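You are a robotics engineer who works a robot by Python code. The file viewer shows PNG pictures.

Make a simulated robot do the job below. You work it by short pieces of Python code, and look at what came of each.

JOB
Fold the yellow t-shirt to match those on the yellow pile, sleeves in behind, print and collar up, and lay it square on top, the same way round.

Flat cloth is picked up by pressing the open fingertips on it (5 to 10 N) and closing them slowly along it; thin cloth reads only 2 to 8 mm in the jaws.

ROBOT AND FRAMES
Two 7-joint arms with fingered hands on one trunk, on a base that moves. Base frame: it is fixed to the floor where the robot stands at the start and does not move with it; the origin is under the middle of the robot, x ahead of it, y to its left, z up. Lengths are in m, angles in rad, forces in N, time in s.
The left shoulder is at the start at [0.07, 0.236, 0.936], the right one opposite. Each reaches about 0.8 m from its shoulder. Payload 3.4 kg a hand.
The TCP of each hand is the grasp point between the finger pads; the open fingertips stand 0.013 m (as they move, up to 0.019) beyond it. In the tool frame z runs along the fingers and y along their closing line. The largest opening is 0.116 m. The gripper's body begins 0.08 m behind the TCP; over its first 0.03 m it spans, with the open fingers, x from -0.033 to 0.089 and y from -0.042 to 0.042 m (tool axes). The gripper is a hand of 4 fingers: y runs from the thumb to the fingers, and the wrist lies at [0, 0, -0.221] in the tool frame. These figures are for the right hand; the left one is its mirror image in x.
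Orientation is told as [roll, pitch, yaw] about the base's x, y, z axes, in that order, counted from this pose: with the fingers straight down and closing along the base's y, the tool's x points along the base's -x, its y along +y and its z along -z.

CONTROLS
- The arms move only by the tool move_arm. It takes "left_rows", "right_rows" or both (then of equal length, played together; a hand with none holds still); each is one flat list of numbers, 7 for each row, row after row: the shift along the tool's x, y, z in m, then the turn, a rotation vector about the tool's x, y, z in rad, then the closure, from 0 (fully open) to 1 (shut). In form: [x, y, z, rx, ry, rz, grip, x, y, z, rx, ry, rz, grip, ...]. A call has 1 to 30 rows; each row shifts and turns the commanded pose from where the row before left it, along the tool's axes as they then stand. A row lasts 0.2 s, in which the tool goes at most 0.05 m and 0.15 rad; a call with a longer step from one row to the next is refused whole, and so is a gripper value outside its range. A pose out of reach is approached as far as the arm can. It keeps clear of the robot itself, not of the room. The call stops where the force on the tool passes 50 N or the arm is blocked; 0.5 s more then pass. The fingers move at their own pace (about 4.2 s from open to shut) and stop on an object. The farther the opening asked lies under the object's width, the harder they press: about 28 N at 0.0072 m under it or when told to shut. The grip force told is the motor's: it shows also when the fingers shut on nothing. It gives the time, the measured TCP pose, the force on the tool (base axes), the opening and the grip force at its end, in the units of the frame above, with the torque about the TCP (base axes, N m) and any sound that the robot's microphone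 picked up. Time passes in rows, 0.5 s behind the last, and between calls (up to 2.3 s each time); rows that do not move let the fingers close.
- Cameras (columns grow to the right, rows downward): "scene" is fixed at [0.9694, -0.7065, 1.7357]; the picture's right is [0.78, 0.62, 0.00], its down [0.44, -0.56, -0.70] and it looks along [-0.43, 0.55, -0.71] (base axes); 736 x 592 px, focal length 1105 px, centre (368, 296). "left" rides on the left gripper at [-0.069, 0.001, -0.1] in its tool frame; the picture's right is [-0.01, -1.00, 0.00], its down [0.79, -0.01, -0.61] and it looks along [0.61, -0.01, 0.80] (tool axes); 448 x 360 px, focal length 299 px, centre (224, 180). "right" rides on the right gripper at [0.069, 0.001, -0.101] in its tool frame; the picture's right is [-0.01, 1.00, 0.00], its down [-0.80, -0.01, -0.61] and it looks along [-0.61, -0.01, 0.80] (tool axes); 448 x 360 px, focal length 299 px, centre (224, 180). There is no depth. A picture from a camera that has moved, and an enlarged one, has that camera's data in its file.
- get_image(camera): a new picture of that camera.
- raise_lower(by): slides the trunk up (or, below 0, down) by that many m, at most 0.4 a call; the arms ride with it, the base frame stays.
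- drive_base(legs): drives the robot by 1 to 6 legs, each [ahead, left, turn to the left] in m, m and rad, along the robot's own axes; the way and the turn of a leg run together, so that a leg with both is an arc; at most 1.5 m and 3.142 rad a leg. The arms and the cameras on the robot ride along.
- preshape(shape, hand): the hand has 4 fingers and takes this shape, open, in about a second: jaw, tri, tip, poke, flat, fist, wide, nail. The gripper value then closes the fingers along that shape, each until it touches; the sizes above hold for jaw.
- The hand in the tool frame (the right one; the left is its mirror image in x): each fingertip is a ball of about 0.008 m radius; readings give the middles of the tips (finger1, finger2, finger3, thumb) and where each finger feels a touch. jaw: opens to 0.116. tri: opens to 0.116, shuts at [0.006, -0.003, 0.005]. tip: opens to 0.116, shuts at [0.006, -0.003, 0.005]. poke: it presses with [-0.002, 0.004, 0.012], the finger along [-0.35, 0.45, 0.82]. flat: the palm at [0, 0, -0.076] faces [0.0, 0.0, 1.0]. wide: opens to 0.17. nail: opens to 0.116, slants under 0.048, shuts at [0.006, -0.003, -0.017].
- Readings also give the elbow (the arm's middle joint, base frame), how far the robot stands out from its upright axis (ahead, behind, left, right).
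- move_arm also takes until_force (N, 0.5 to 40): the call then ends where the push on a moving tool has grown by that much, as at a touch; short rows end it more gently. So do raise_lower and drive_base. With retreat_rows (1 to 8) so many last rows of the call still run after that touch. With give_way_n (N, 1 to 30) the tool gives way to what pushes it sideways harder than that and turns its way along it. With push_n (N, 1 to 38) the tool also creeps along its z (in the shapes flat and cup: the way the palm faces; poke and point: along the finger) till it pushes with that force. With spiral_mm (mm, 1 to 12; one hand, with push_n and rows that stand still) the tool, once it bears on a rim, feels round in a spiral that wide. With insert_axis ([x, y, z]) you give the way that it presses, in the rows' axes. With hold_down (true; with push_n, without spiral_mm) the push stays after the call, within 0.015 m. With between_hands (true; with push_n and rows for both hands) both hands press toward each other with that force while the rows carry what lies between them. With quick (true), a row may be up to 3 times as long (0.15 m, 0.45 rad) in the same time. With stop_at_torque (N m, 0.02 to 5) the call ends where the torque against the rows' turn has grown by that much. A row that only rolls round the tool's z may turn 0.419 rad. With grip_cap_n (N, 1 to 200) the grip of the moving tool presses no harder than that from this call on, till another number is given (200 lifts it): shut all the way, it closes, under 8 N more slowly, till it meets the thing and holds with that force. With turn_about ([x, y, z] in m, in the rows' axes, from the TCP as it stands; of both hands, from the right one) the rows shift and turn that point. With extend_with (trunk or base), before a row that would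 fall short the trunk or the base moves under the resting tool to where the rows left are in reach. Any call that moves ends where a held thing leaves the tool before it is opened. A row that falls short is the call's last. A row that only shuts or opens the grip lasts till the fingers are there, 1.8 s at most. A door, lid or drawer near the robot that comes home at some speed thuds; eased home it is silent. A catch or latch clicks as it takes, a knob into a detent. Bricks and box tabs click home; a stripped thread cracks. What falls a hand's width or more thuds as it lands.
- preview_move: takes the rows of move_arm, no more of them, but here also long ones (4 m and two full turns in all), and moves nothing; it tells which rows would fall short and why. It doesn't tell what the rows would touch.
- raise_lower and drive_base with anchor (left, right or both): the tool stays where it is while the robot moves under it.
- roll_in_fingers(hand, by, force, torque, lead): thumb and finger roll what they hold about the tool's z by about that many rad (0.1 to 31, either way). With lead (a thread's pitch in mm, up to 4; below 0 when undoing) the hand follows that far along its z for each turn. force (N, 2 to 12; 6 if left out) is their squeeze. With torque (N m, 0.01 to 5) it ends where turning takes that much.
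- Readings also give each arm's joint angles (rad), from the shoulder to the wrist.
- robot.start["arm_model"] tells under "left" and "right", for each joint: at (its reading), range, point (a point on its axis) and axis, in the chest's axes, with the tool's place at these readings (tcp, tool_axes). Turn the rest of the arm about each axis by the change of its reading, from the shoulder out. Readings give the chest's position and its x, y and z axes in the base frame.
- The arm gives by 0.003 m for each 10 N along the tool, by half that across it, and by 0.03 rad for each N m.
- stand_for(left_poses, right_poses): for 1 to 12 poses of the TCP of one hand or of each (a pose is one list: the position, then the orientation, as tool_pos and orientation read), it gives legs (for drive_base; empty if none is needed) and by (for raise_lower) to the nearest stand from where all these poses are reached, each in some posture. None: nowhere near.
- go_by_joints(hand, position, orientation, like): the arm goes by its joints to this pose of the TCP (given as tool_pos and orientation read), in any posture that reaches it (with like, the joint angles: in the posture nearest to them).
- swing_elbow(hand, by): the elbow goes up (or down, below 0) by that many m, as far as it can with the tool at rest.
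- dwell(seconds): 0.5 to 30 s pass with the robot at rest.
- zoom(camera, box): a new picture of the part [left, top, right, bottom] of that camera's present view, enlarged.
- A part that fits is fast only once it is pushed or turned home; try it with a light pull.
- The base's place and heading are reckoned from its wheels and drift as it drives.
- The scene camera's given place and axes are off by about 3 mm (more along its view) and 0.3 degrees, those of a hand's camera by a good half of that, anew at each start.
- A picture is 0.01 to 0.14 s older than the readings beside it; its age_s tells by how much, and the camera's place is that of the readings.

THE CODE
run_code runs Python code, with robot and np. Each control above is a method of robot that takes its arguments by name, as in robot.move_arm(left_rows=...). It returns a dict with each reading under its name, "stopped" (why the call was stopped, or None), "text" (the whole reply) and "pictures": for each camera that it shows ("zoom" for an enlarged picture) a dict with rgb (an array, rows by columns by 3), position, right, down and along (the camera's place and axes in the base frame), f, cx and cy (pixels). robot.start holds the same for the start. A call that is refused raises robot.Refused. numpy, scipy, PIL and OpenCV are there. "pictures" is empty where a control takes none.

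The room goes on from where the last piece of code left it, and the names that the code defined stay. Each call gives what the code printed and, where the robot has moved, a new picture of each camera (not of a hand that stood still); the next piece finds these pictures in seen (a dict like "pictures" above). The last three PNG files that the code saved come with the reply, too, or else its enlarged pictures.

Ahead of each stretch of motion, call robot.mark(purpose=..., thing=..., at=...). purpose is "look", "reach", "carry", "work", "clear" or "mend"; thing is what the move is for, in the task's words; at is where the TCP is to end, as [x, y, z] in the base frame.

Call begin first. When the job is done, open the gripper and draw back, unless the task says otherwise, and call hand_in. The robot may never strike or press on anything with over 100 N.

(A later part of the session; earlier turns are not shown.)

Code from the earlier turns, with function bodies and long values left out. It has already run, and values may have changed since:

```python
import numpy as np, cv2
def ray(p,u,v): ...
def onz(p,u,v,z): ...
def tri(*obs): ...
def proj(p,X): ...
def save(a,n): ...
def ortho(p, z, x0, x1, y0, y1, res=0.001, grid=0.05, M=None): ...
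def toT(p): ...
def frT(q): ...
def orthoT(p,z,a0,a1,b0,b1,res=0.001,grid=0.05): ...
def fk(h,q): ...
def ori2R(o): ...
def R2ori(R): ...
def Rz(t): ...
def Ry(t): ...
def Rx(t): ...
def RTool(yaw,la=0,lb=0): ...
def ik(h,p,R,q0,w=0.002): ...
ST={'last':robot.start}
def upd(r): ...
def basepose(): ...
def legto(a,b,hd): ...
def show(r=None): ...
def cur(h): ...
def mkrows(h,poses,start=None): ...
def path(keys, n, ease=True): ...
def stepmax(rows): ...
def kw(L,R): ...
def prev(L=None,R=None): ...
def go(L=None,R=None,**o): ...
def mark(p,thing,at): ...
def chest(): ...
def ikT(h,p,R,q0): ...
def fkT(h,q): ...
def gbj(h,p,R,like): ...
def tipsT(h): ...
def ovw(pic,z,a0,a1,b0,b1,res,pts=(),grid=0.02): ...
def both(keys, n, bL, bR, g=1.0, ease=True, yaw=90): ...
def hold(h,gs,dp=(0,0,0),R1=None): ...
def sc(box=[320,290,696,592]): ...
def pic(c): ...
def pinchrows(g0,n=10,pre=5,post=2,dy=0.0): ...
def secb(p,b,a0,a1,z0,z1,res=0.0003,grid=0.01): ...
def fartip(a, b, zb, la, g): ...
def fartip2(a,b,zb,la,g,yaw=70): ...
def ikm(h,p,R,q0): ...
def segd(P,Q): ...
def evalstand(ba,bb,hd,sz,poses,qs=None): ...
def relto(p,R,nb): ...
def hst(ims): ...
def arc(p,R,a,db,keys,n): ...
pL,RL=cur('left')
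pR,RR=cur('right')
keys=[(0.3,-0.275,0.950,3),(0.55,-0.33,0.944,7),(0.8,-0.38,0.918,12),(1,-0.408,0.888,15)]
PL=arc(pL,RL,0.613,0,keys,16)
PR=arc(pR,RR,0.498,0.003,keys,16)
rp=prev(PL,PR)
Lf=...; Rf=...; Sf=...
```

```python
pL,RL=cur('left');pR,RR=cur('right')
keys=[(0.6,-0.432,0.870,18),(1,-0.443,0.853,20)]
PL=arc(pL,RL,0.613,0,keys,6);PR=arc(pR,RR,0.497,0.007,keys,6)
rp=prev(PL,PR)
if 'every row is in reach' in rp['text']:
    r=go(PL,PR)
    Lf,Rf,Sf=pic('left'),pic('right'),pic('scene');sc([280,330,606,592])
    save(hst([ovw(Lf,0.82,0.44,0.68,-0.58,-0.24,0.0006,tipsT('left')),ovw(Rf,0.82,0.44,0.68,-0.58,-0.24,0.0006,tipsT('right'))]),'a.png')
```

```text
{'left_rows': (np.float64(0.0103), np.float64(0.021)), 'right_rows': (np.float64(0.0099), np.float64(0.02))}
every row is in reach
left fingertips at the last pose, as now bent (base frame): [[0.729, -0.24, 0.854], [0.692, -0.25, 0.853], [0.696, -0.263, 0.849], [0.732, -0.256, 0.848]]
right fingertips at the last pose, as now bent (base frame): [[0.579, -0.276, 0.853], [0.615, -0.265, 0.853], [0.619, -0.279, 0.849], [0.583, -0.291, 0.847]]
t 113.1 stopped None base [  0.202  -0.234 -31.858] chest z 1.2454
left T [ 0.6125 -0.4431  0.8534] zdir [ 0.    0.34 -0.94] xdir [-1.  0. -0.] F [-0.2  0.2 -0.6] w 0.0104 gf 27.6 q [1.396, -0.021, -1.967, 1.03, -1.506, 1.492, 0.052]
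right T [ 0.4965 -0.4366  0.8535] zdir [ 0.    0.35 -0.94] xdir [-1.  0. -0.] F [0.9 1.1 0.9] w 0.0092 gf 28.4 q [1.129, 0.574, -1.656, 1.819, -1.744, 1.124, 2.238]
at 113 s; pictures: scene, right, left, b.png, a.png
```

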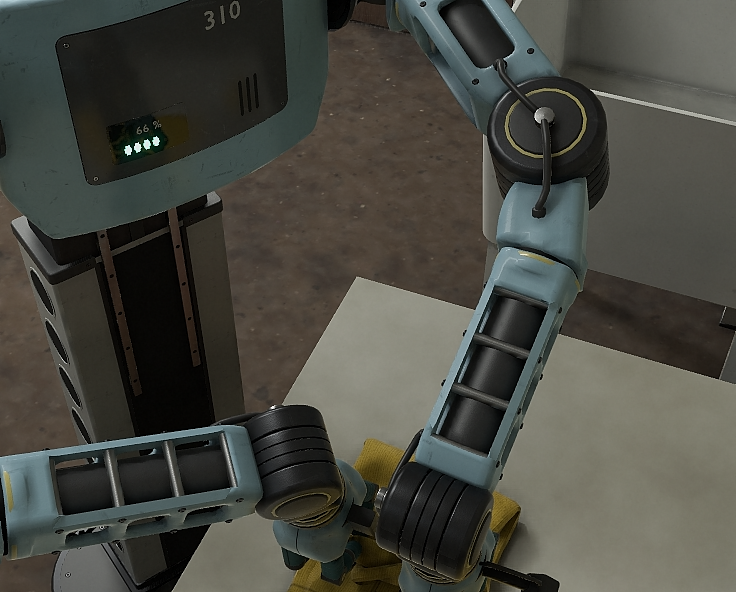

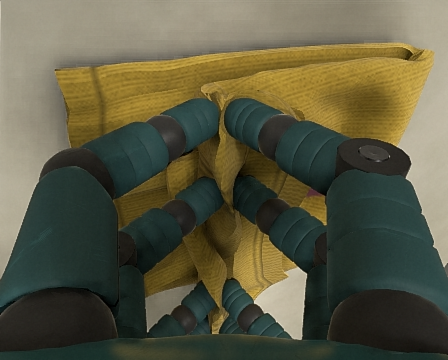

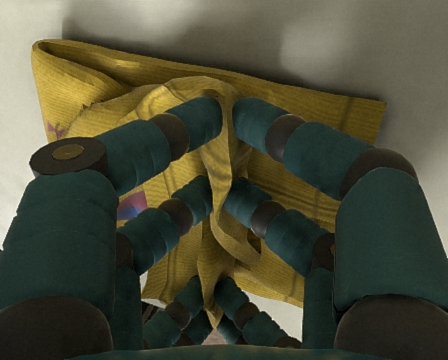

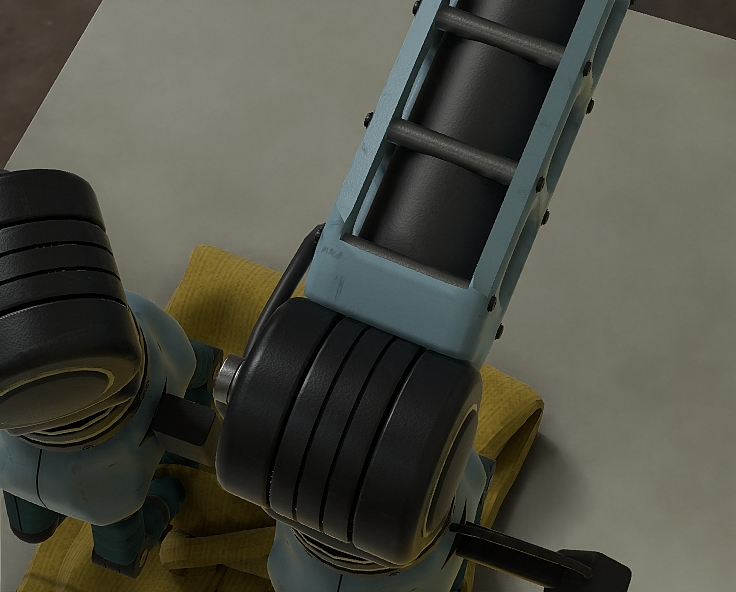

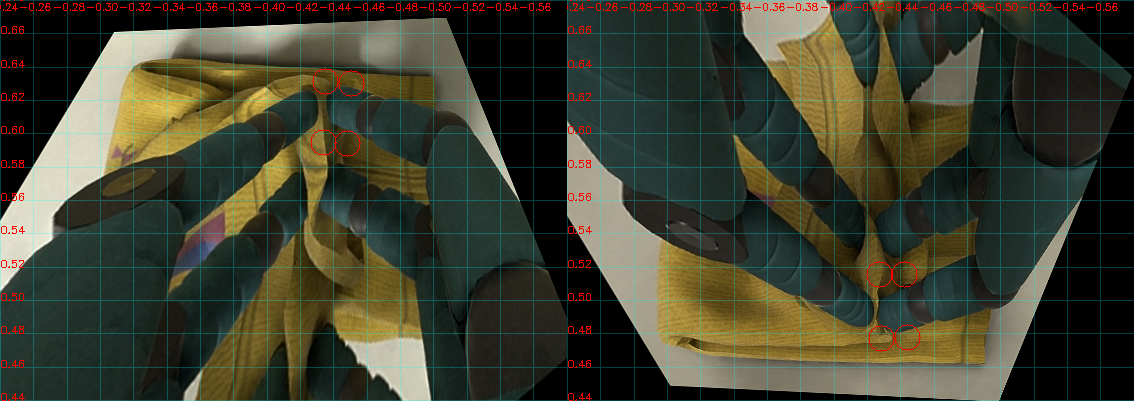

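```python
pL,RL=cur('left');pR,RR=cur('right')
PL=path([(0,pL,RL,1),(1,[0.610,-0.466,0.850],RTool(0,0,17),1)],6);PR=path([(0,pR,RR,1),(1,[0.491,-0.463,0.850],RTool(0,0,17),1)],6)
rp=prev(PL,PR)
if 'every row is in reach' in rp['text']:
    r=go(PL,PR)
    Lf,Rf,Sf=pic('left'),pic('right'),pic('scene')
    save(hst([ovw(Lf,0.82,0.44,0.68,-0.58,-0.24,0.0006,tipsT('left')),ovw(Rf,0.82,0.44,0.68,-0.58,-0.24,0.0006,tipsT('right'))]),'a.png')
    save(orthoT(Sf,0.82,0.42,0.70,-0.54,-0.24,0.0006,0.02),'c.png')
```

```text
{'left_rows': (np.float64(0.0049), np.float64(0.011)), 'right_rows': (np.float64(0.0057), np.float64(0.012))}
every row is in reach
left fingertips at the last pose, as now bent (base frame): [[0.733, -0.263, 0.85], [0.696, -0.272, 0.849], [0.7, -0.286, 0.846], [0.736, -0.278, 0.845]]
right fingertips at the last pose, as now bent (base frame): [[0.581, -0.303, 0.849], [0.617, -0.291, 0.849], [0.622, -0.306, 0.846], [0.586, -0.318, 0.844]]
t 117.5 stopped None base [  0.202  -0.234 -31.743] chest z 1.2454
left T [ 0.6106 -0.4659  0.8496] zdir [ 0.    0.3  -0.95] xdir [-1.  0.  0.] F [-0.1  0.5 -0.8] w 0.0104 gf 28.3 q [1.374, -0.08, -1.953, 0.934, -1.51, 1.463, 0.023]
right T [ 0.4916 -0.4623  0.8499] zdir [-0.    0.29 -0.96] xdir [-1.  0.  0.] F [0.8 0.7 0.9] w 0.0092 gf 27.7 q [1.145, 0.611, -1.667, 1.826, -1.761, 1.152, 2.222]
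at 118 s; pictures: scene, right, left, a.png, c.png
```

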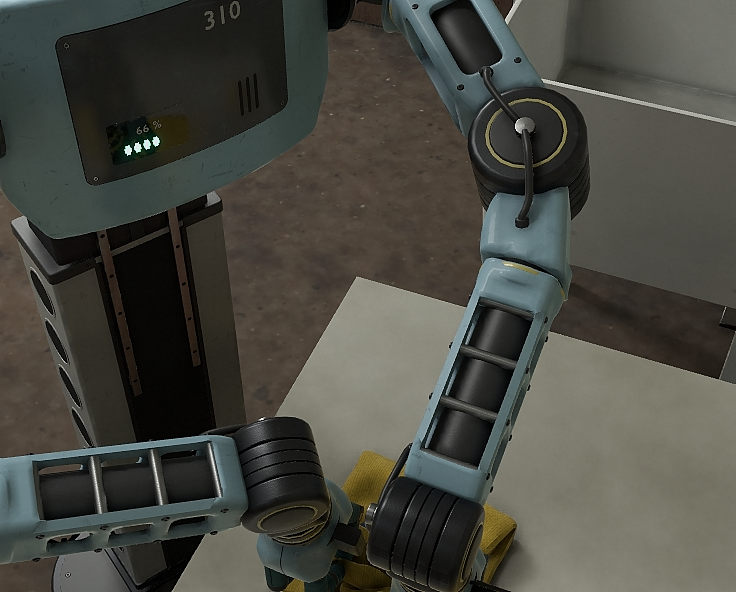

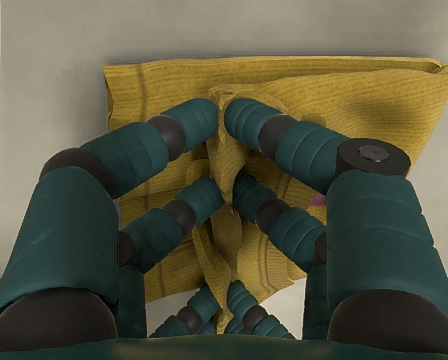

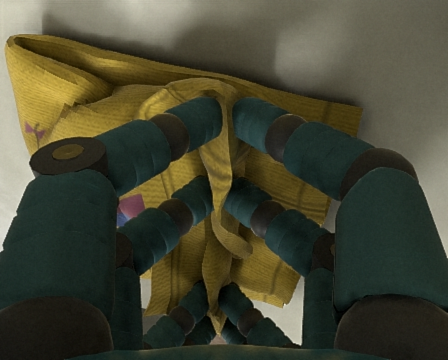

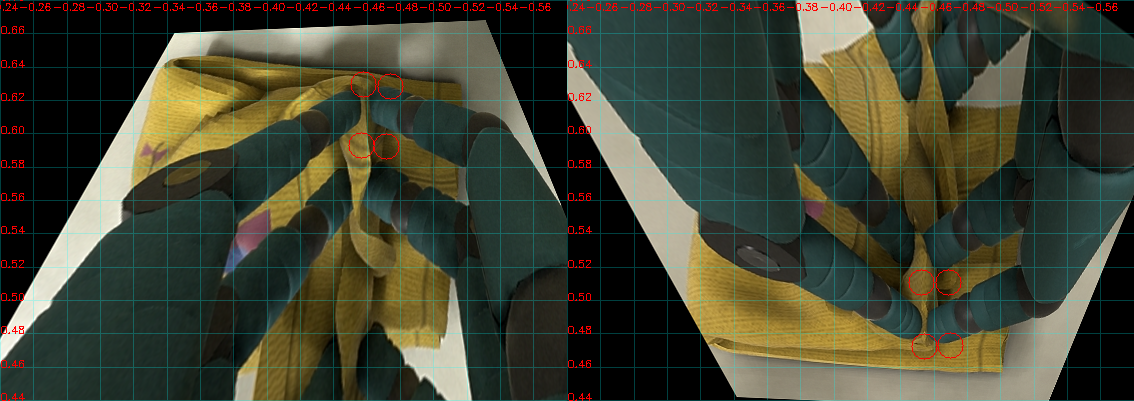

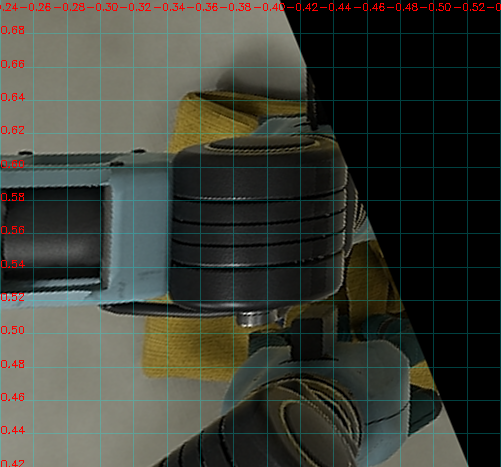

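```python
def trail(a,b,zb,lb,g,yaw=0):
    # pose for the +b side fingertips' middle at (a,b), underside at zb
    R=Rz(np.radians(yaw))@RTool(0,0,lb);off=R@np.array([0,(0.008+0.058*(1-g)),0.005])
    return np.array([a,b,zb+0.008])-off,R,g
pL,RL=cur('left');pR,RR=cur('right')
PL=path([(0,pL,RL,1),(1,[0.607,-0.478,0.849],RTool(-3,0,15),1)],3);PR=path([(0,pR,RR,1),(1,[0.490,-0.464,0.849],RTool(-3,0,15),1)],3)
PL+=path([(0,*PL[-1]),(0.35,*trail(0.608,-0.462,0.846,10,0.78,-4)),(1,*trail(0.612,-0.405,0.858,-6,0.30,-5))],16,False)
PR+=path([(0,*PR[-1]),(0.35,*trail(0.491,-0.448,0.846,10,0.78,-4)),(1,*trail(0.496,-0.393,0.858,-6,0.30,-5))],16,False)
rp=prev(PL,PR)
if 'every row is in reach' in rp['text']:
    mark('clear','yellow t-shirt: let go of the shoulders',PL[-1][0])
    r=go(PL,PR)
    Lg,Rg,Sg=pic('left'),pic('right'),pic('scene')
    save(hst([ovw(Lg,0.83,0.44,0.68,-0.58,-0.28,0.0005,tipsT('left')),ovw(Rg,0.83,0.44,0.68,-0.58,-0.28,0.0005,tipsT('right'))]),'a.png')
```

```text
{'left_rows': (np.float64(0.0058), np.float64(0.028)), 'right_rows': (np.float64(0.0056), np.float64(0.027))}
every row is in reach
left fingertips at the last pose, as now bent (base frame): [[0.728, -0.253, 0.873], [0.69, -0.259, 0.872], [0.693, -0.274, 0.875], [0.73, -0.268, 0.875]]
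right fingertips at the last pose, as now bent (base frame): [[0.575, -0.281, 0.872], [0.612, -0.273, 0.872], [0.615, -0.288, 0.875], [0.579, -0.298, 0.874]]
t 124.5 stopped None base [  0.202  -0.234 -31.858] chest z 1.2472
left T [ 0.6076 -0.4517  0.8759] zdir [-0.01 -0.11 -0.99] xdir [-1.    0.08  0.  ] F [-0.4 -0.4 -0.3] w 0.0829 gf 0.0 q [1.491, 0.358, -1.939, 1.595, -1.682, 1.073, 0.18]
right T [ 0.4916 -0.4403  0.8762] zdir [-0.01 -0.11 -0.99] xdir [-1.    0.09 -0.  ] F [ 0.2 -0.4 -0.5] w 0.0832 gf 0.0 q [1.272, 0.337, -1.77, 1.887, -1.986, 1.485, 2.721]
at 125 s; pictures: scene, right, left, a.png
```

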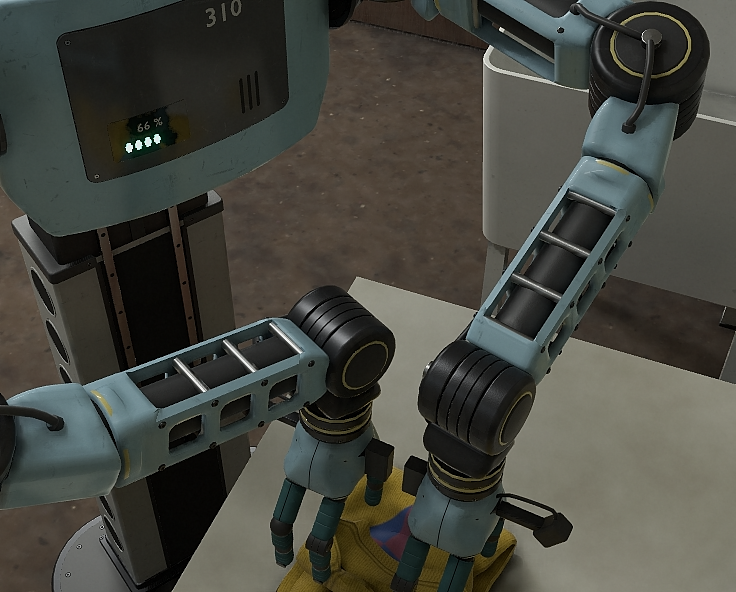

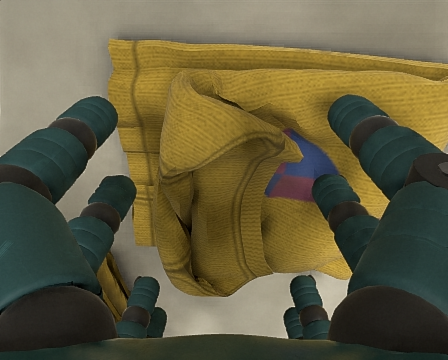

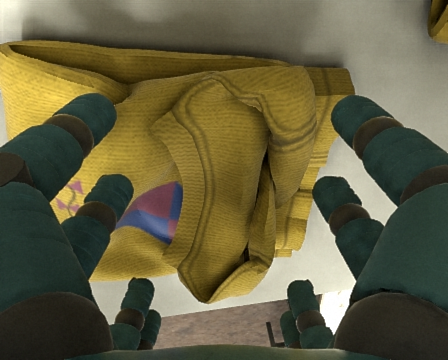

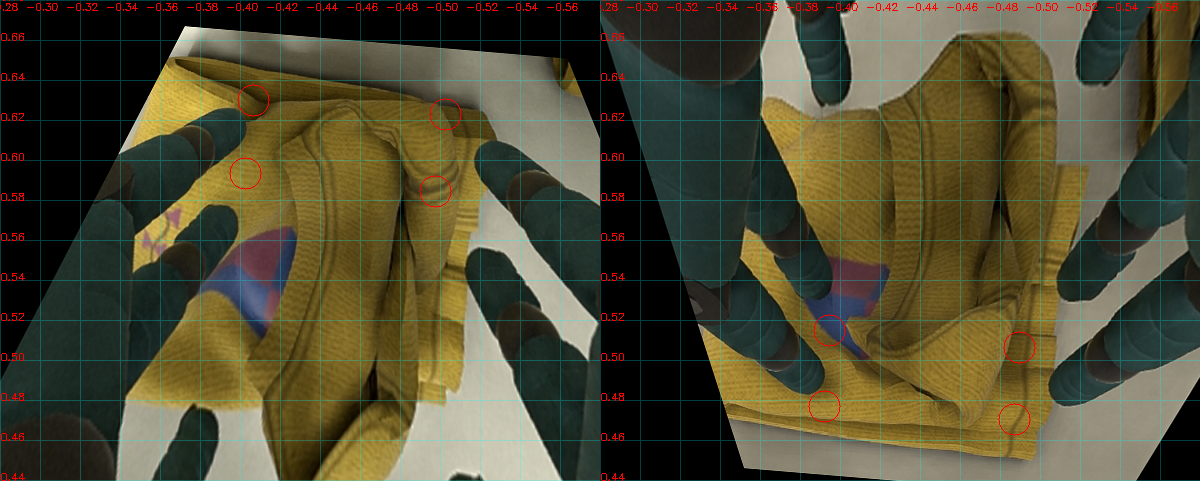

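```python
for n,l,rr in (('far tip',(152,128),(272,272)),('near tip',(163,255),(303,158)),('kite/collar',(181,182),(265,195)),('far corner',(213,75),(228,293)),('near corner',(207,302),(186,72)),('hem near',(292,256),(109,39)),('far fold of sleeve',(315,100),(168,268))):
    x,e=tri((Lg,*l),(Rg,*rr));print(n,toT(x),np.round(e,4))
a=robot.zoom(camera='right',box=[90,30,410,310])['pictures']['zoom'];b=robot.zoom(camera='left',box=[60,35,380,315])['pictures']['zoom']
save(cv2.resize(np.hstack([a['rgb'],b['rgb']]),None,fx=1.5,fy=1.5,interpolation=cv2.INTER_CUBIC),'a.png');sc([260,440,540,592]);
```

```text
far tip [ 0.6097 -0.4204  0.8409] [0.0003 0.0003]
near tip [ 0.5122 -0.4055  0.8399] [0.0014 0.0014]
kite/collar [ 0.5565 -0.4254  0.8175] [0.0009 0.0009]
far corner [ 0.6334 -0.4534  0.8445] [0.0005 0.0005]
near corner [ 0.462  -0.4432  0.8534] [0.0119 0.0119]
hem near [ 0.4536 -0.5081  0.8107] [0.0022 0.0022]
far fold of sleeve [ 0.6138 -0.5016  0.8382] [0.0015 0.0015]
at 125 s; pictures: a.png, b.png
```

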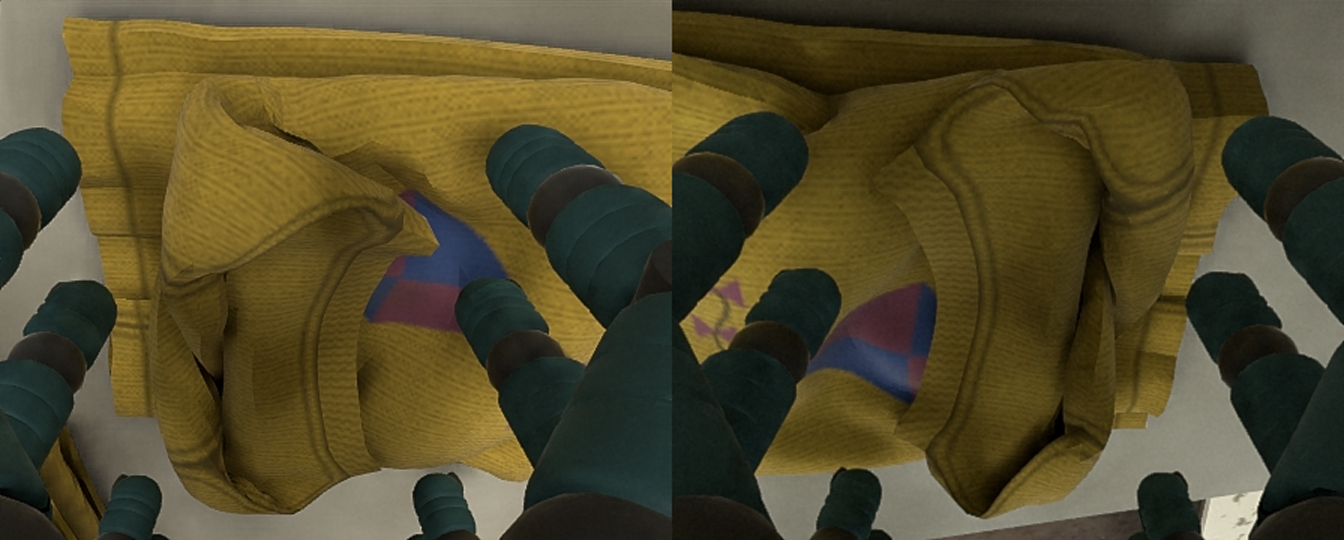

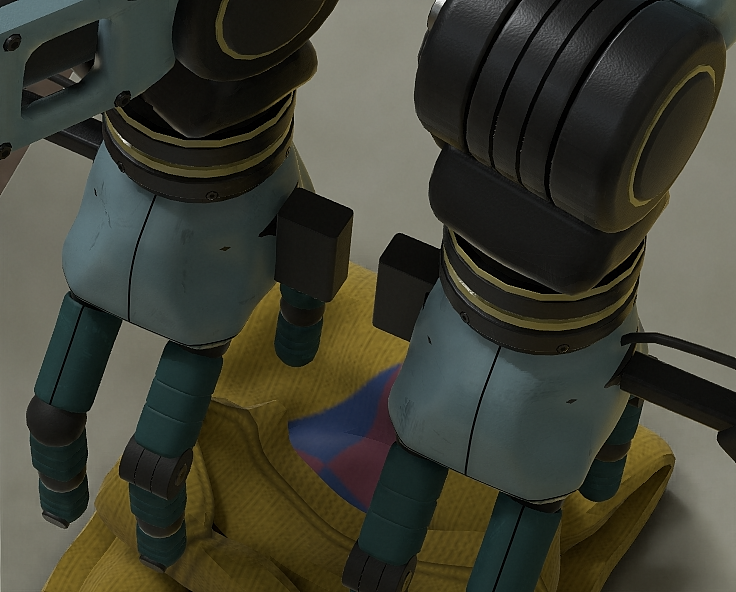

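```python
pL,RL=cur('left');pR,RR=cur('right')
gw=0.28
def stroke(p,R,a0,b0,keys,n,g=gw,ease=True,g0=None):
    return path([(0,p,R,g if g0 is None else g0)]+[(t,*trail(a0-0.13*s,b0-s,zb,lb,g,-7)) for t,s,zb,lb in keys],n,ease)
keys=[(0.4,0.0,0.829,-19),(0.75,0.032,0.829,-20),(1,0.055,0.836,-20)]
PL=stroke(pL,RL,0.610,-0.402,keys,14);PR=stroke(pR,RR,0.498,-0.388,keys,14)
rp=prev(PL,PR)
if 'every row is in reach' in rp['text']:
    mark('work','yellow t-shirt: turn the collar end out flat',trail(0.59,-0.545,0.83,-20,gw,-7)[0])
    r=go(PL,PR)
    Lg,Rg=pic('left'),pic('right')
    save(hst([ovw(Lg,0.83,0.44,0.68,-0.60,-0.30,0.0005,tipsT('left')),ovw(Rg,0.83,0.44,0.68,-0.60,-0.30,0.0005,tipsT('right'))]),'a.png');sc([260,420,560,592]);
```

```text
{'left_rows': (np.float64(0.0106), np.float64(0.048)), 'right_rows': (np.float64(0.0106), np.float64(0.047))}
every row is in reach
left fingertips at the last pose, as now bent (base frame): [[0.727, -0.268, 0.845], [0.689, -0.274, 0.844], [0.703, -0.363, 0.878], [0.741, -0.358, 0.878]]
right fingertips at the last pose, as now bent (base frame): [[0.577, -0.292, 0.844], [0.615, -0.286, 0.844], [0.629, -0.375, 0.877], [0.593, -0.382, 0.877]]
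t 127.8 stopped None base [  0.202  -0.234 -31.858] chest z 1.2472
left T [ 0.5976 -0.5018  0.866 ] zdir [-0.05 -0.34 -0.94] xdir [-0.99  0.13  0.  ] F [-0.2 -0.4 -0.3] w 0.0851 gf 0.1 q [1.401, 0.363, -1.899, 1.569, -1.798, 0.836, 0.152]
right T [ 0.4852 -0.4877  0.8653] zdir [-0.04 -0.34 -0.94] xdir [-0.99  0.12 -0.  ] F [-0.  -1.2 -0.8] w 0.0854 gf 0.1 q [1.302, 0.297, -1.866, 1.84, -2.061, 1.614, 2.787]
at 128 s; pictures: scene, right, left, a.png, b.png
```

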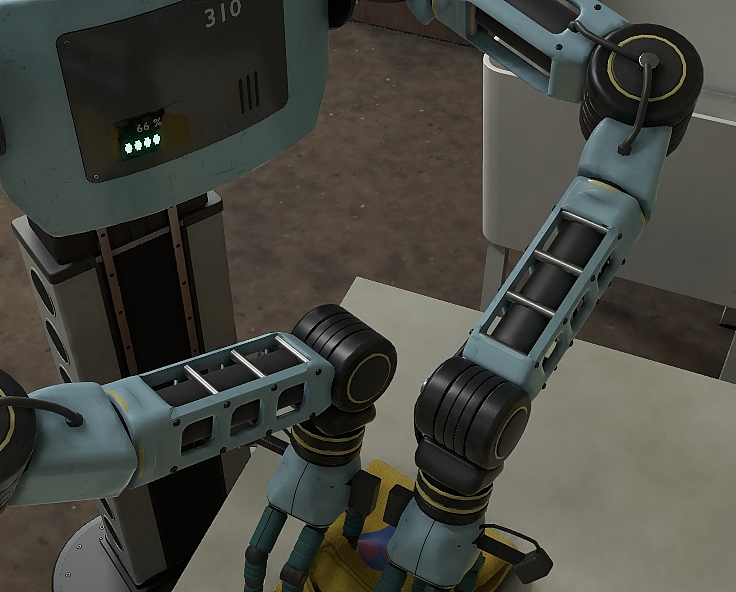

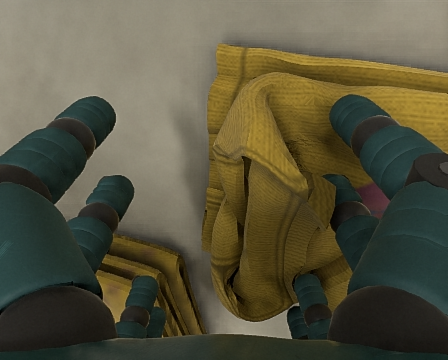

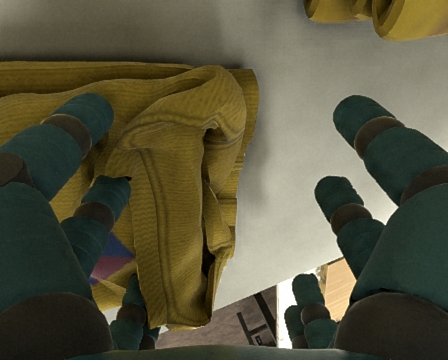

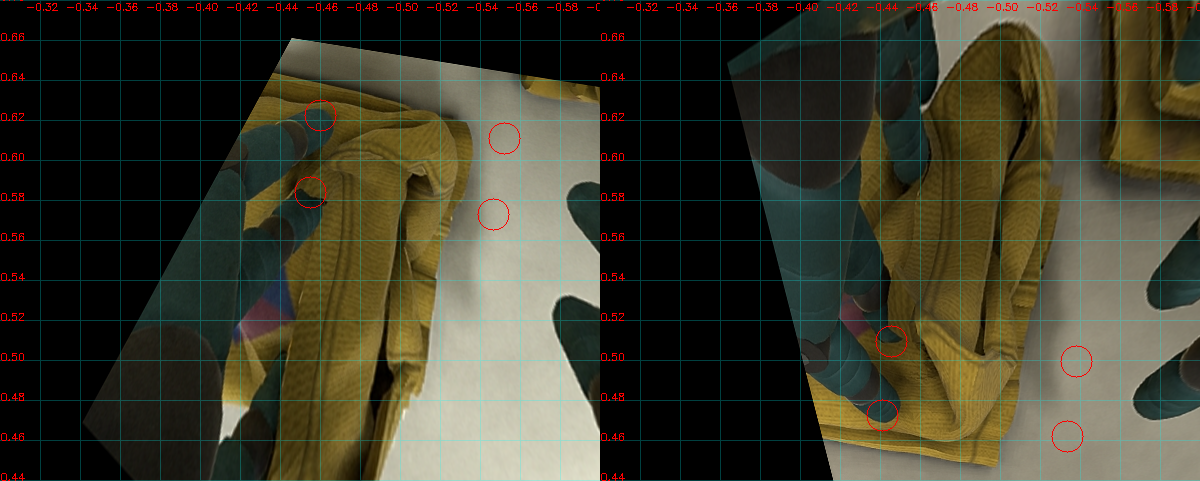

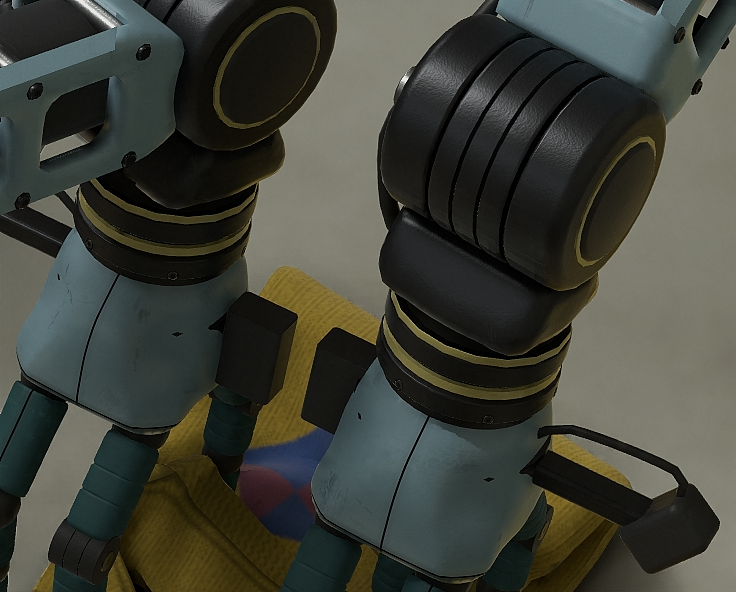

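```python
pL,RL=cur('left');pR,RR=cur('right')
keys=[(0.35,0.088,0.841,-22),(0.7,0.12,0.838,-25),(1,0.148,0.832,-27)]
def stroke(p,R,a0,b0,keys,n,g=gw,ease=True,g0=None):
    return path([(0,p,R,g if g0 is None else g0)]+[(t,*trail(a0-0.16*s,b0-s,zb,lb,g,-9)) for t,s,zb,lb in keys],n,ease)
PL=stroke(pL,RL,0.611,-0.402,keys,16);PR=stroke(pR,RR,0.499,-0.386,keys,16)
rp=prev(PL,PR)
if 'every row is in reach' in rp['text']:
    r=go(PL,PR)
    Lg,Rg=pic('left'),pic('right')
    save(hst([ovw(Lg,0.825,0.42,0.68,-0.64,-0.34,0.0005,tipsT('left')),ovw(Rg,0.825,0.42,0.68,-0.64,-0.34,0.0005,tipsT('right'))]),'a.png');sc([260,420,560,592]);
```

```text
{'left_rows': (np.float64(0.0071), np.float64(0.012)), 'right_rows': (np.float64(0.0071), np.float64(0.012))}
every row is in reach
left fingertips at the last pose, as now bent (base frame): [[0.737, -0.361, 0.84], [0.7, -0.365, 0.839], [0.711, -0.453, 0.884], [0.749, -0.448, 0.884]]
right fingertips at the last pose, as now bent (base frame): [[0.587, -0.382, 0.84], [0.625, -0.377, 0.84], [0.636, -0.464, 0.885], [0.6, -0.47, 0.885]]
t 134.5 stopped None base [  0.202  -0.234 -31.858] chest z 1.2468
left T [ 0.5803 -0.5924  0.8663] zdir [-0.07 -0.44 -0.89] xdir [-0.99  0.16 -0.  ] F [-0.7 -0.3  0.5] w 0.0851 gf 0.1 q [1.319, 0.115, -1.824, 1.246, -1.749, 0.764, 0.026]
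right T [ 0.4688 -0.5762  0.8673] zdir [-0.07 -0.44 -0.89] xdir [-0.99  0.16  0.  ] F [-0.2 -1.4 -1.6] w 0.0854 gf 0.0 q [1.372, 0.466, -1.944, 1.878, -2.101, 1.62, 2.714]
at 135 s; pictures: scene, right, left, a.png, b.png
```

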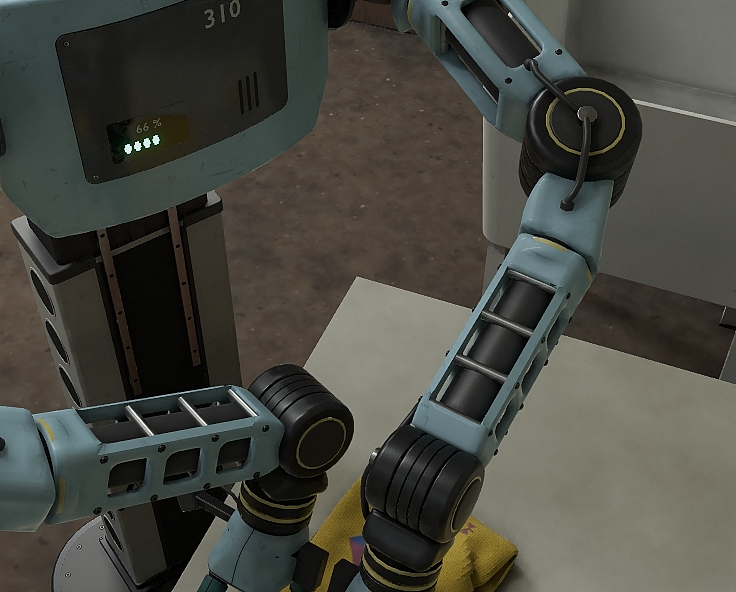

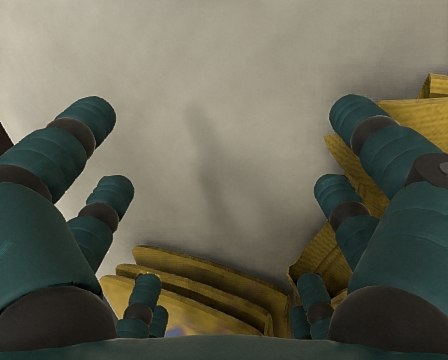

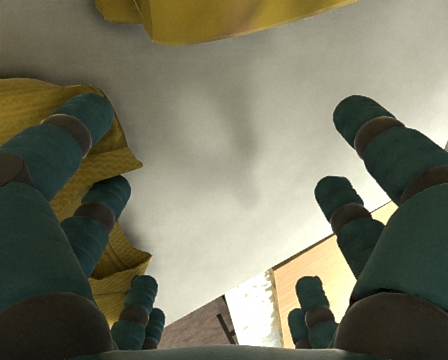

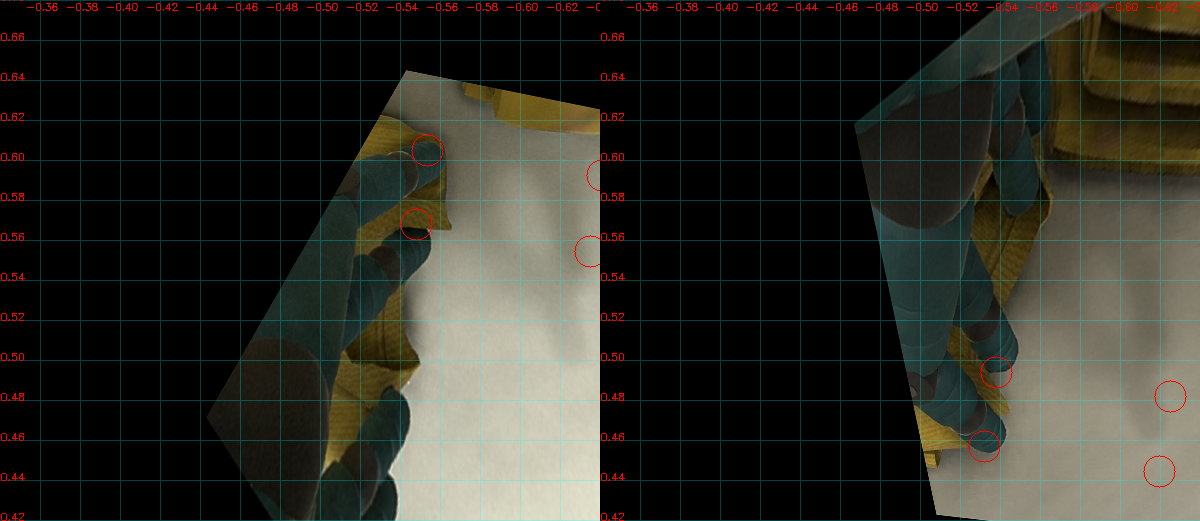

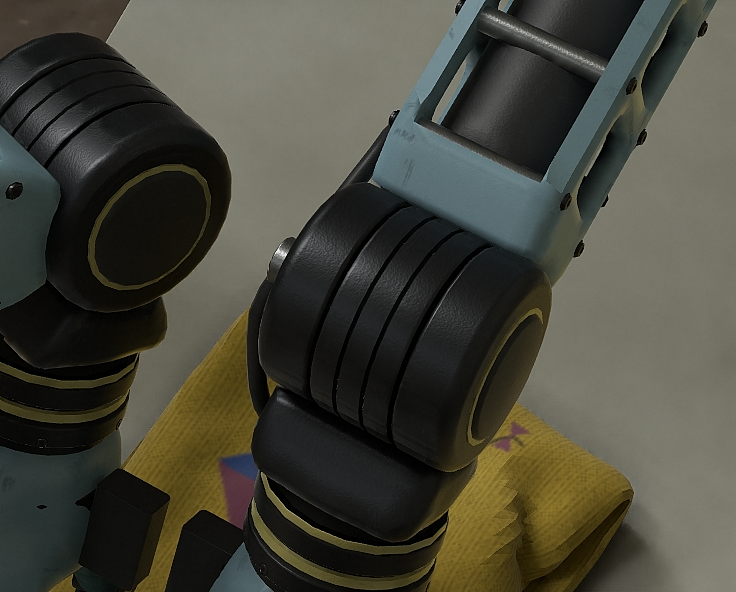

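```python
pL,RL=cur('left');pR,RR=cur('right')
PL=path([(0,pL,RL,gw),(0.35,pL+[0.001,0.005,0.04],RTool(-9,0,-20),gw),(1,[0.598,-0.475,0.935],RTool(-9),gw)],11)
PR=path([(0,pR,RR,gw),(0.35,pR+[0.001,0.005,0.04],RTool(-9,0,-20),gw),(1,[0.484,-0.457,0.935],RTool(-9),gw)],11)
rp=prev(PL,PR)
if 'every row is in reach' in rp['text']:
    mark('reach','folded yellow t-shirt',[0.595,-0.49,0.83])
    r=go(PL,PR)
    Lh,Rh,Sh=pic('left'),pic('right'),pic('scene')
    save(hst([ovw(Lh,0.822,0.42,0.68,-0.62,-0.30,0.0005),ovw(Rh,0.822,0.42,0.68,-0.62,-0.30,0.0005)]),'a.png')
    a=robot.zoom(camera='right',box=[90,10,440,290])['pictures']['zoom'];b=robot.zoom(camera='left',box=[20,10,370,290])['pictures']['zoom']
    save(cv2.resize(np.hstack([a['rgb'],b['rgb']]),None,fx=1.5,fy=1.5,interpolation=cv2.INTER_CUBIC),'c.png');sc([260,420,560,592]);
```

```text
{'left_rows': (np.float64(0.022), np.float64(0.063)), 'right_rows': (np.float64(0.0223), np.float64(0.063))}
every row is in reach
left fingertips at the last pose, as now bent (base frame): [[0.719, -0.235, 0.929], [0.682, -0.24, 0.929], [0.695, -0.338, 0.93], [0.732, -0.333, 0.93]]
right fingertips at the last pose, as now bent (base frame): [[0.568, -0.255, 0.928], [0.606, -0.251, 0.928], [0.618, -0.348, 0.929], [0.581, -0.354, 0.929]]
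t 140.1 stopped None base [  0.202  -0.234 -31.858] chest z 1.2462
left T [ 0.5979 -0.4747  0.9348] zdir [ 0.   -0.01 -1.  ] xdir [-0.99  0.15 -0.  ] F [ 0.3 -0.3 -0.6] w 0.0851 gf 0.1 q [1.58, 0.243, -1.852, 1.515, -1.553, 1.283, 0.099]
right T [ 0.4841 -0.4563  0.9338] zdir [-0. -0. -1.] xdir [-0.99  0.16  0.  ] F [ 0.1 -0.2 -0.5] w 0.0854 gf 0.0 q [1.389, 0.492, -1.691, 2.028, -1.812, 1.464, 2.735]
at 140 s; pictures: scene, right, left, a.png, c.png, b.png
```

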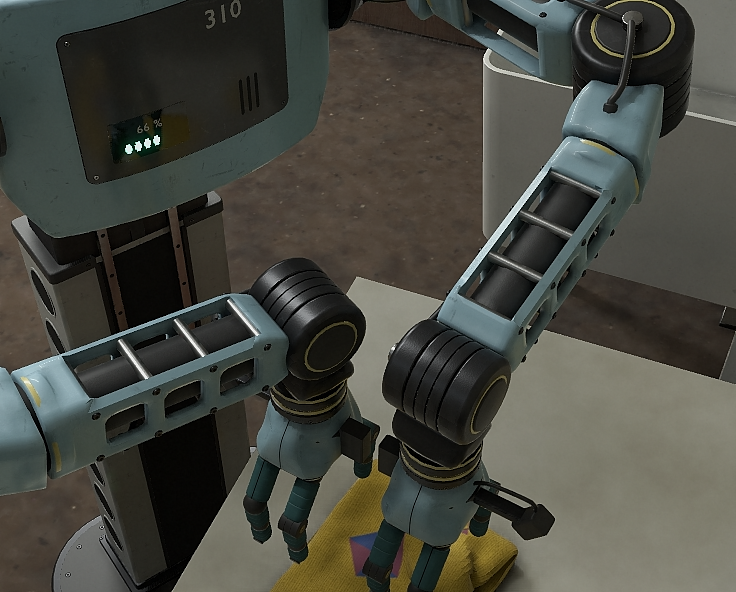

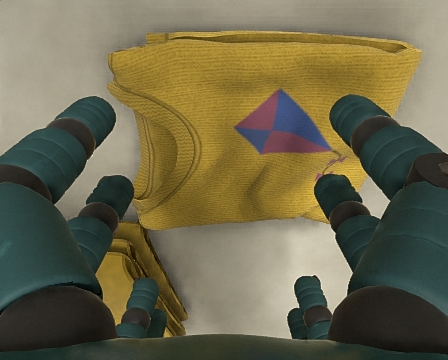

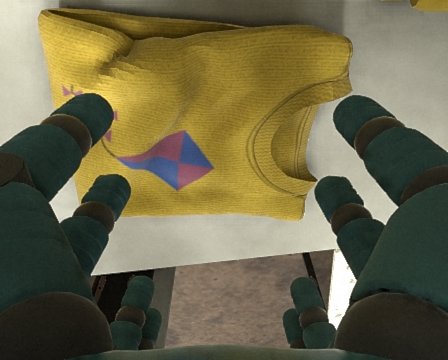

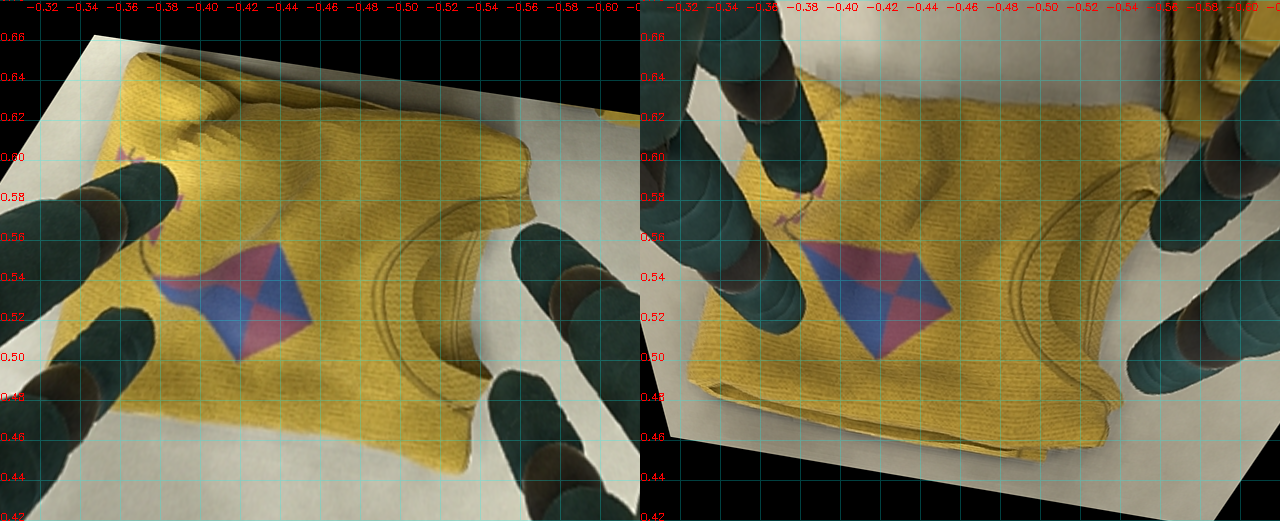

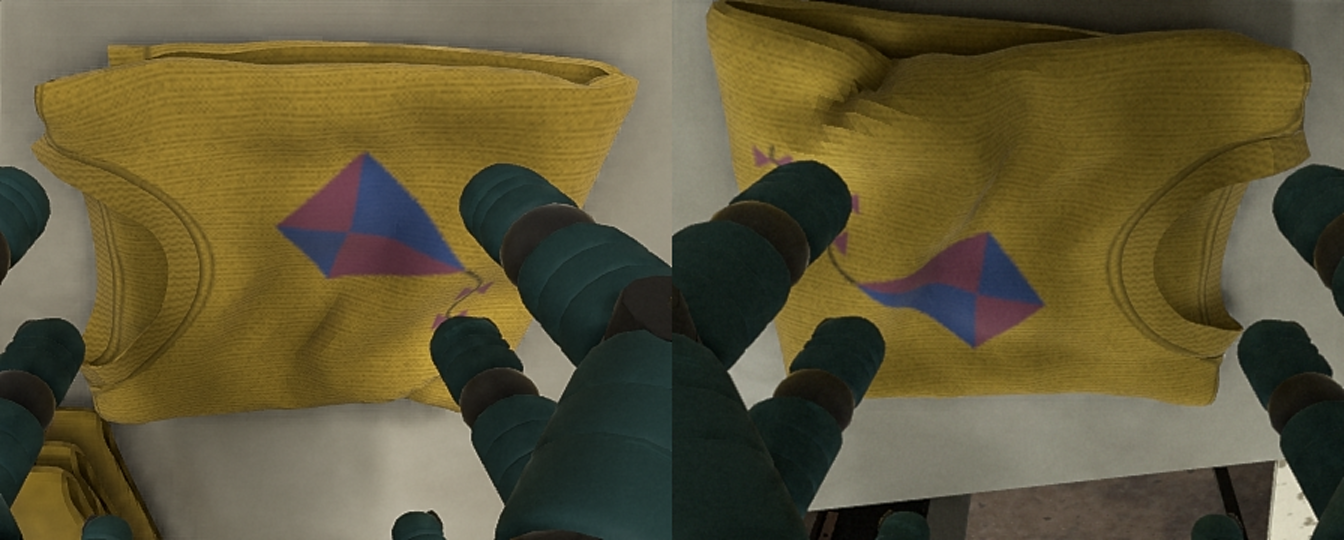

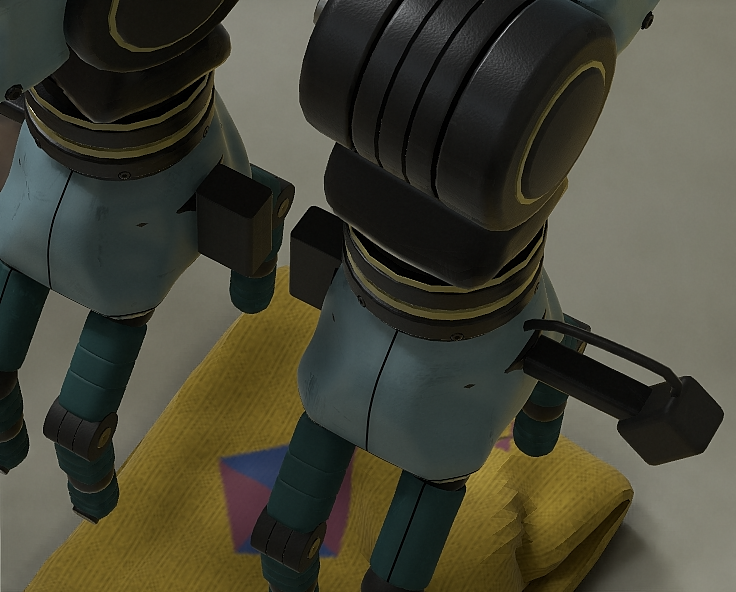

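```python
# finger joints in the tool frame from the right camera (plane x=+0.019)
cp=np.array([0.069,0.001,-0.101]);cr=np.array([-0.01,1,0]);cd=np.array([-0.80,-0.01,-0.61]);ca=np.array([-0.61,-0.01,0.80])
def fj(u,v):
    d=ca+cr*(u-224)/299.3+cd*(v-180)/299.3;return np.round(cp+d*(0.019-cp[0])/d[0],3)
print('shut',fj(200,117),fj(160,135),fj(65,178),' | 0.04',fj(148,117),fj(118,138),fj(25,185))
for n,l,rr in (('kite top',(214,167),(234,127)),('kite near',(179,191),(281,89)),('kite far',(185,130),(262,153)),('kite tail',(118,157),(332,151)),('collar near tip',(317,184),(107,88)),('collar far tip',(352,91),(135,203)),('near sh corner',(302,219),(109,58)),('collar front',(251,145),(199,142))):
    x,e=tri((Lh,*l),(Rh,*rr));print(n,toT(x),np.round(e,4))
PA=-11.0
def Rside(yaw,pa,th):
    # th>0: fingers point toward +v (v = a turned by pa)
    return Rz(np.radians(pa))@RTool(yaw,th)
def evalstand2(ba,bb,hd,sz,poses,q0=None):
    C=Rz(np.radians(hd));c=np.array([ba,bb,sz]);q=q0 or {h:np.array(ST['last'][h+'_joint angles']) for h in ('left','right')};q=dict(q);out=[]
    for pl,Rl,pr,Rr in poses:
        s=''
        for h,p,R in (('left',pl,Rl),('right',pr,Rr)):
            q[h],e,m,j=ikm(h,C.T@(np.array(p)-c),C.T@R,q[h]);s+='%s%s%.2f/%d '%(h[0],'!' if e>0.003 else ' ',m,j)
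        out.append(s+'rw'+str(np.round(fk('right',q['right'])[2][5],2)))
    return ' | '.join(out),q
vv=Rz(np.radians(PA))[:,0];cen=np.array([0.548,-0.461,0])
for yl,yr in ((90,90),(-90,90)):
  P=[(cen+vv*0.066+[0,0,0.822],Rside(yl,PA,-20),cen-vv*0.066+[0,0,0.822],Rside(yr,PA,20)),(cen+vv*0.053+[0,0,0.822],Rside(yl,PA,-35),cen-vv*0.053+[0,0,0.822],Rside(yr,PA,35)),(cen+vv*0.053+[0,0,0.93],Rside(yl,PA,-35),cen-vv*0.053+[0,0,0.93],Rside(yr,PA,35))]
  q0={'left':np.array([1.5,0.3,-1.85,1.2,-1.5,1.5,1.5 if yl>0 else -1.5]),'right':np.array([1.39,0.49,-1.69,2.0,-1.8,1.4,0.8])}
  for st in ((0.202,-0.234,-32,1.247),(0.202,-0.234,-32,1.15),(0.24,-0.22,-42,1.2),(0.25,-0.17,-50,1.247),(0.26,-0.19,-52,1.2),(0.27,-0.14,-60,1.247)):
    print(yl,yr,st,evalstand2(*st,P,q0)[0])
```

```text
shut [ 0.019 -0.009  0.004] [ 0.019 -0.022 -0.01 ] [ 0.019 -0.044 -0.034]  | 0.04 [ 0.019 -0.029  0.005] [ 0.019 -0.036 -0.011] [ 0.019 -0.054 -0.037]
kite top [ 0.5229 -0.4561  0.8258] [0.0006 0.0006]
kite near [ 0.4997 -0.4192  0.8234] [0.0011 0.0011]
kite far [ 0.5561 -0.4371  0.816 ] [0.001 0.001]
kite tail [ 0.5505 -0.3839  0.8357] [0.0005 0.0005]
collar near tip [ 0.4814 -0.5468  0.8138] [0.0013 0.0013]
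collar far tip [ 0.579  -0.558   0.8347] [0.0045 0.0045]
near sh corner [ 0.4572 -0.5287  0.8333] [0.0015 0.0015]
collar front [ 0.5356 -0.4883  0.8182] [0.0018 0.0018]
90 90 (0.202, -0.234, -32, 1.247) l 0.43/2 r 0.37/5 rw[ 0.28 -0.06 -0.22] | l!0.18/4 r 0.02/5 rw[ 0.25 -0.07 -0.24] | l 0.42/2 r 0.16/4 rw[ 0.25 -0.07 -0.14]
90 90 (0.202, -0.234, -32, 1.15) l 0.53/6 r 0.26/4 rw[ 0.28 -0.06 -0.12] | l 0.40/2 r 0.18/4 rw[ 0.25 -0.07 -0.15] | l 0.39/6 r 0.03/4 rw[ 0.25 -0.07 -0.04]
90 90 (0.24, -0.22, -42, 1.2) l 0.71/6 r 0.36/4 rw[ 0.27 -0.05 -0.17] | l 0.56/6 r 0.04/5 rw[ 0.24 -0.07 -0.2 ] | l 0.50/6 r 0.08/4 rw[ 0.24 -0.07 -0.09]
90 90 (0.25, -0.17, -50, 1.247) l 0.79/2 r 0.46/5 rw[ 0.3  -0.05 -0.22] | l 0.62/6 r!0.02/5 rw[ 0.28 -0.07 -0.24] | l 0.52/6 r 0.24/4 rw[ 0.27 -0.07 -0.14]
90 90 (0.26, -0.19, -52, 1.2) l 0.78/6 r 0.43/4 rw[ 0.28 -0.03 -0.17] | l 0.67/6 r 0.08/5 rw[ 0.26 -0.06 -0.2 ] | l 0.53/6 r 0.15/4 rw[ 0.26 -0.06 -0.09]
90 90 (0.27, -0.14, -60, 1.247) l 0.79/3 r 0.51/5 rw[ 0.32 -0.03 -0.22] | l 0.73/6 r 0.11/5 rw[ 0.3  -0.06 -0.24] | l 0.62/6 r 0.35/4 rw[ 0.3  -0.06 -0.14]
-90 90 (0.202, -0.234, -32, 1.247) l 0.43/2 r 0.37/5 rw[ 0.28 -0.06 -0.22] | l!0.18/4 r 0.02/5 rw[ 0.25 -0.07 -0.24] | l 0.42/2 r 0.16/4 rw[ 0.25 -0.07 -0.14]
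-90 90 (0.202, -0.234, -32, 1.15) l 0.53/6 r 0.26/4 rw[ 0.28 -0.06 -0.12] | l 0.40/2 r 0.18/4 rw[ 0.25 -0.07 -0.15] | l 0.39/6 r 0.03/4 rw[ 0.25 -0.07 -0.04]
-90 90 (0.24, -0.22, -42, 1.2) l 0.71/6 r 0.36/4 rw[ 0.27 -0.05 -0.17] | l 0.56/6 r 0.04/5 rw[ 0.24 -0.07 -0.2 ] | l 0.50/6 r 0.08/4 rw[ 0.24 -0.07 -0.09]
-90 90 (0.25, -0.17, -50, 1.247) l 0.79/2 r 0.46/5 rw[ 0.3  -0.05 -0.22] | l 0.62/6 r!0.02/5 rw[ 0.28 -0.07 -0.24] | l 0.52/6 r 0.24/4 rw[ 0.27 -0.07 -0.14]
-90 90 (0.26, -0.19, -52, 1.2) l 0.78/6 r 0.43/4 rw[ 0.28 -0.03 -0.17] | l 0.66/6 r 0.08/5 rw[ 0.26 -0.06 -0.2 ] | l 0.53/6 r 0.15/4 rw[ 0.26 -0.06 -0.09]
-90 90 (0.27, -0.14, -60, 1.247) l 0.80/3 r 0.51/5 rw[ 0.32 -0.03 -0.22] | l 0.73/6 r 0.11/5 rw[ 0.3  -0.06 -0.24] | l 0.62/6 r 0.35/4 rw[ 0.3  -0.06 -0.14]
at 140 s; pictures: none, as the robot has not moved
```

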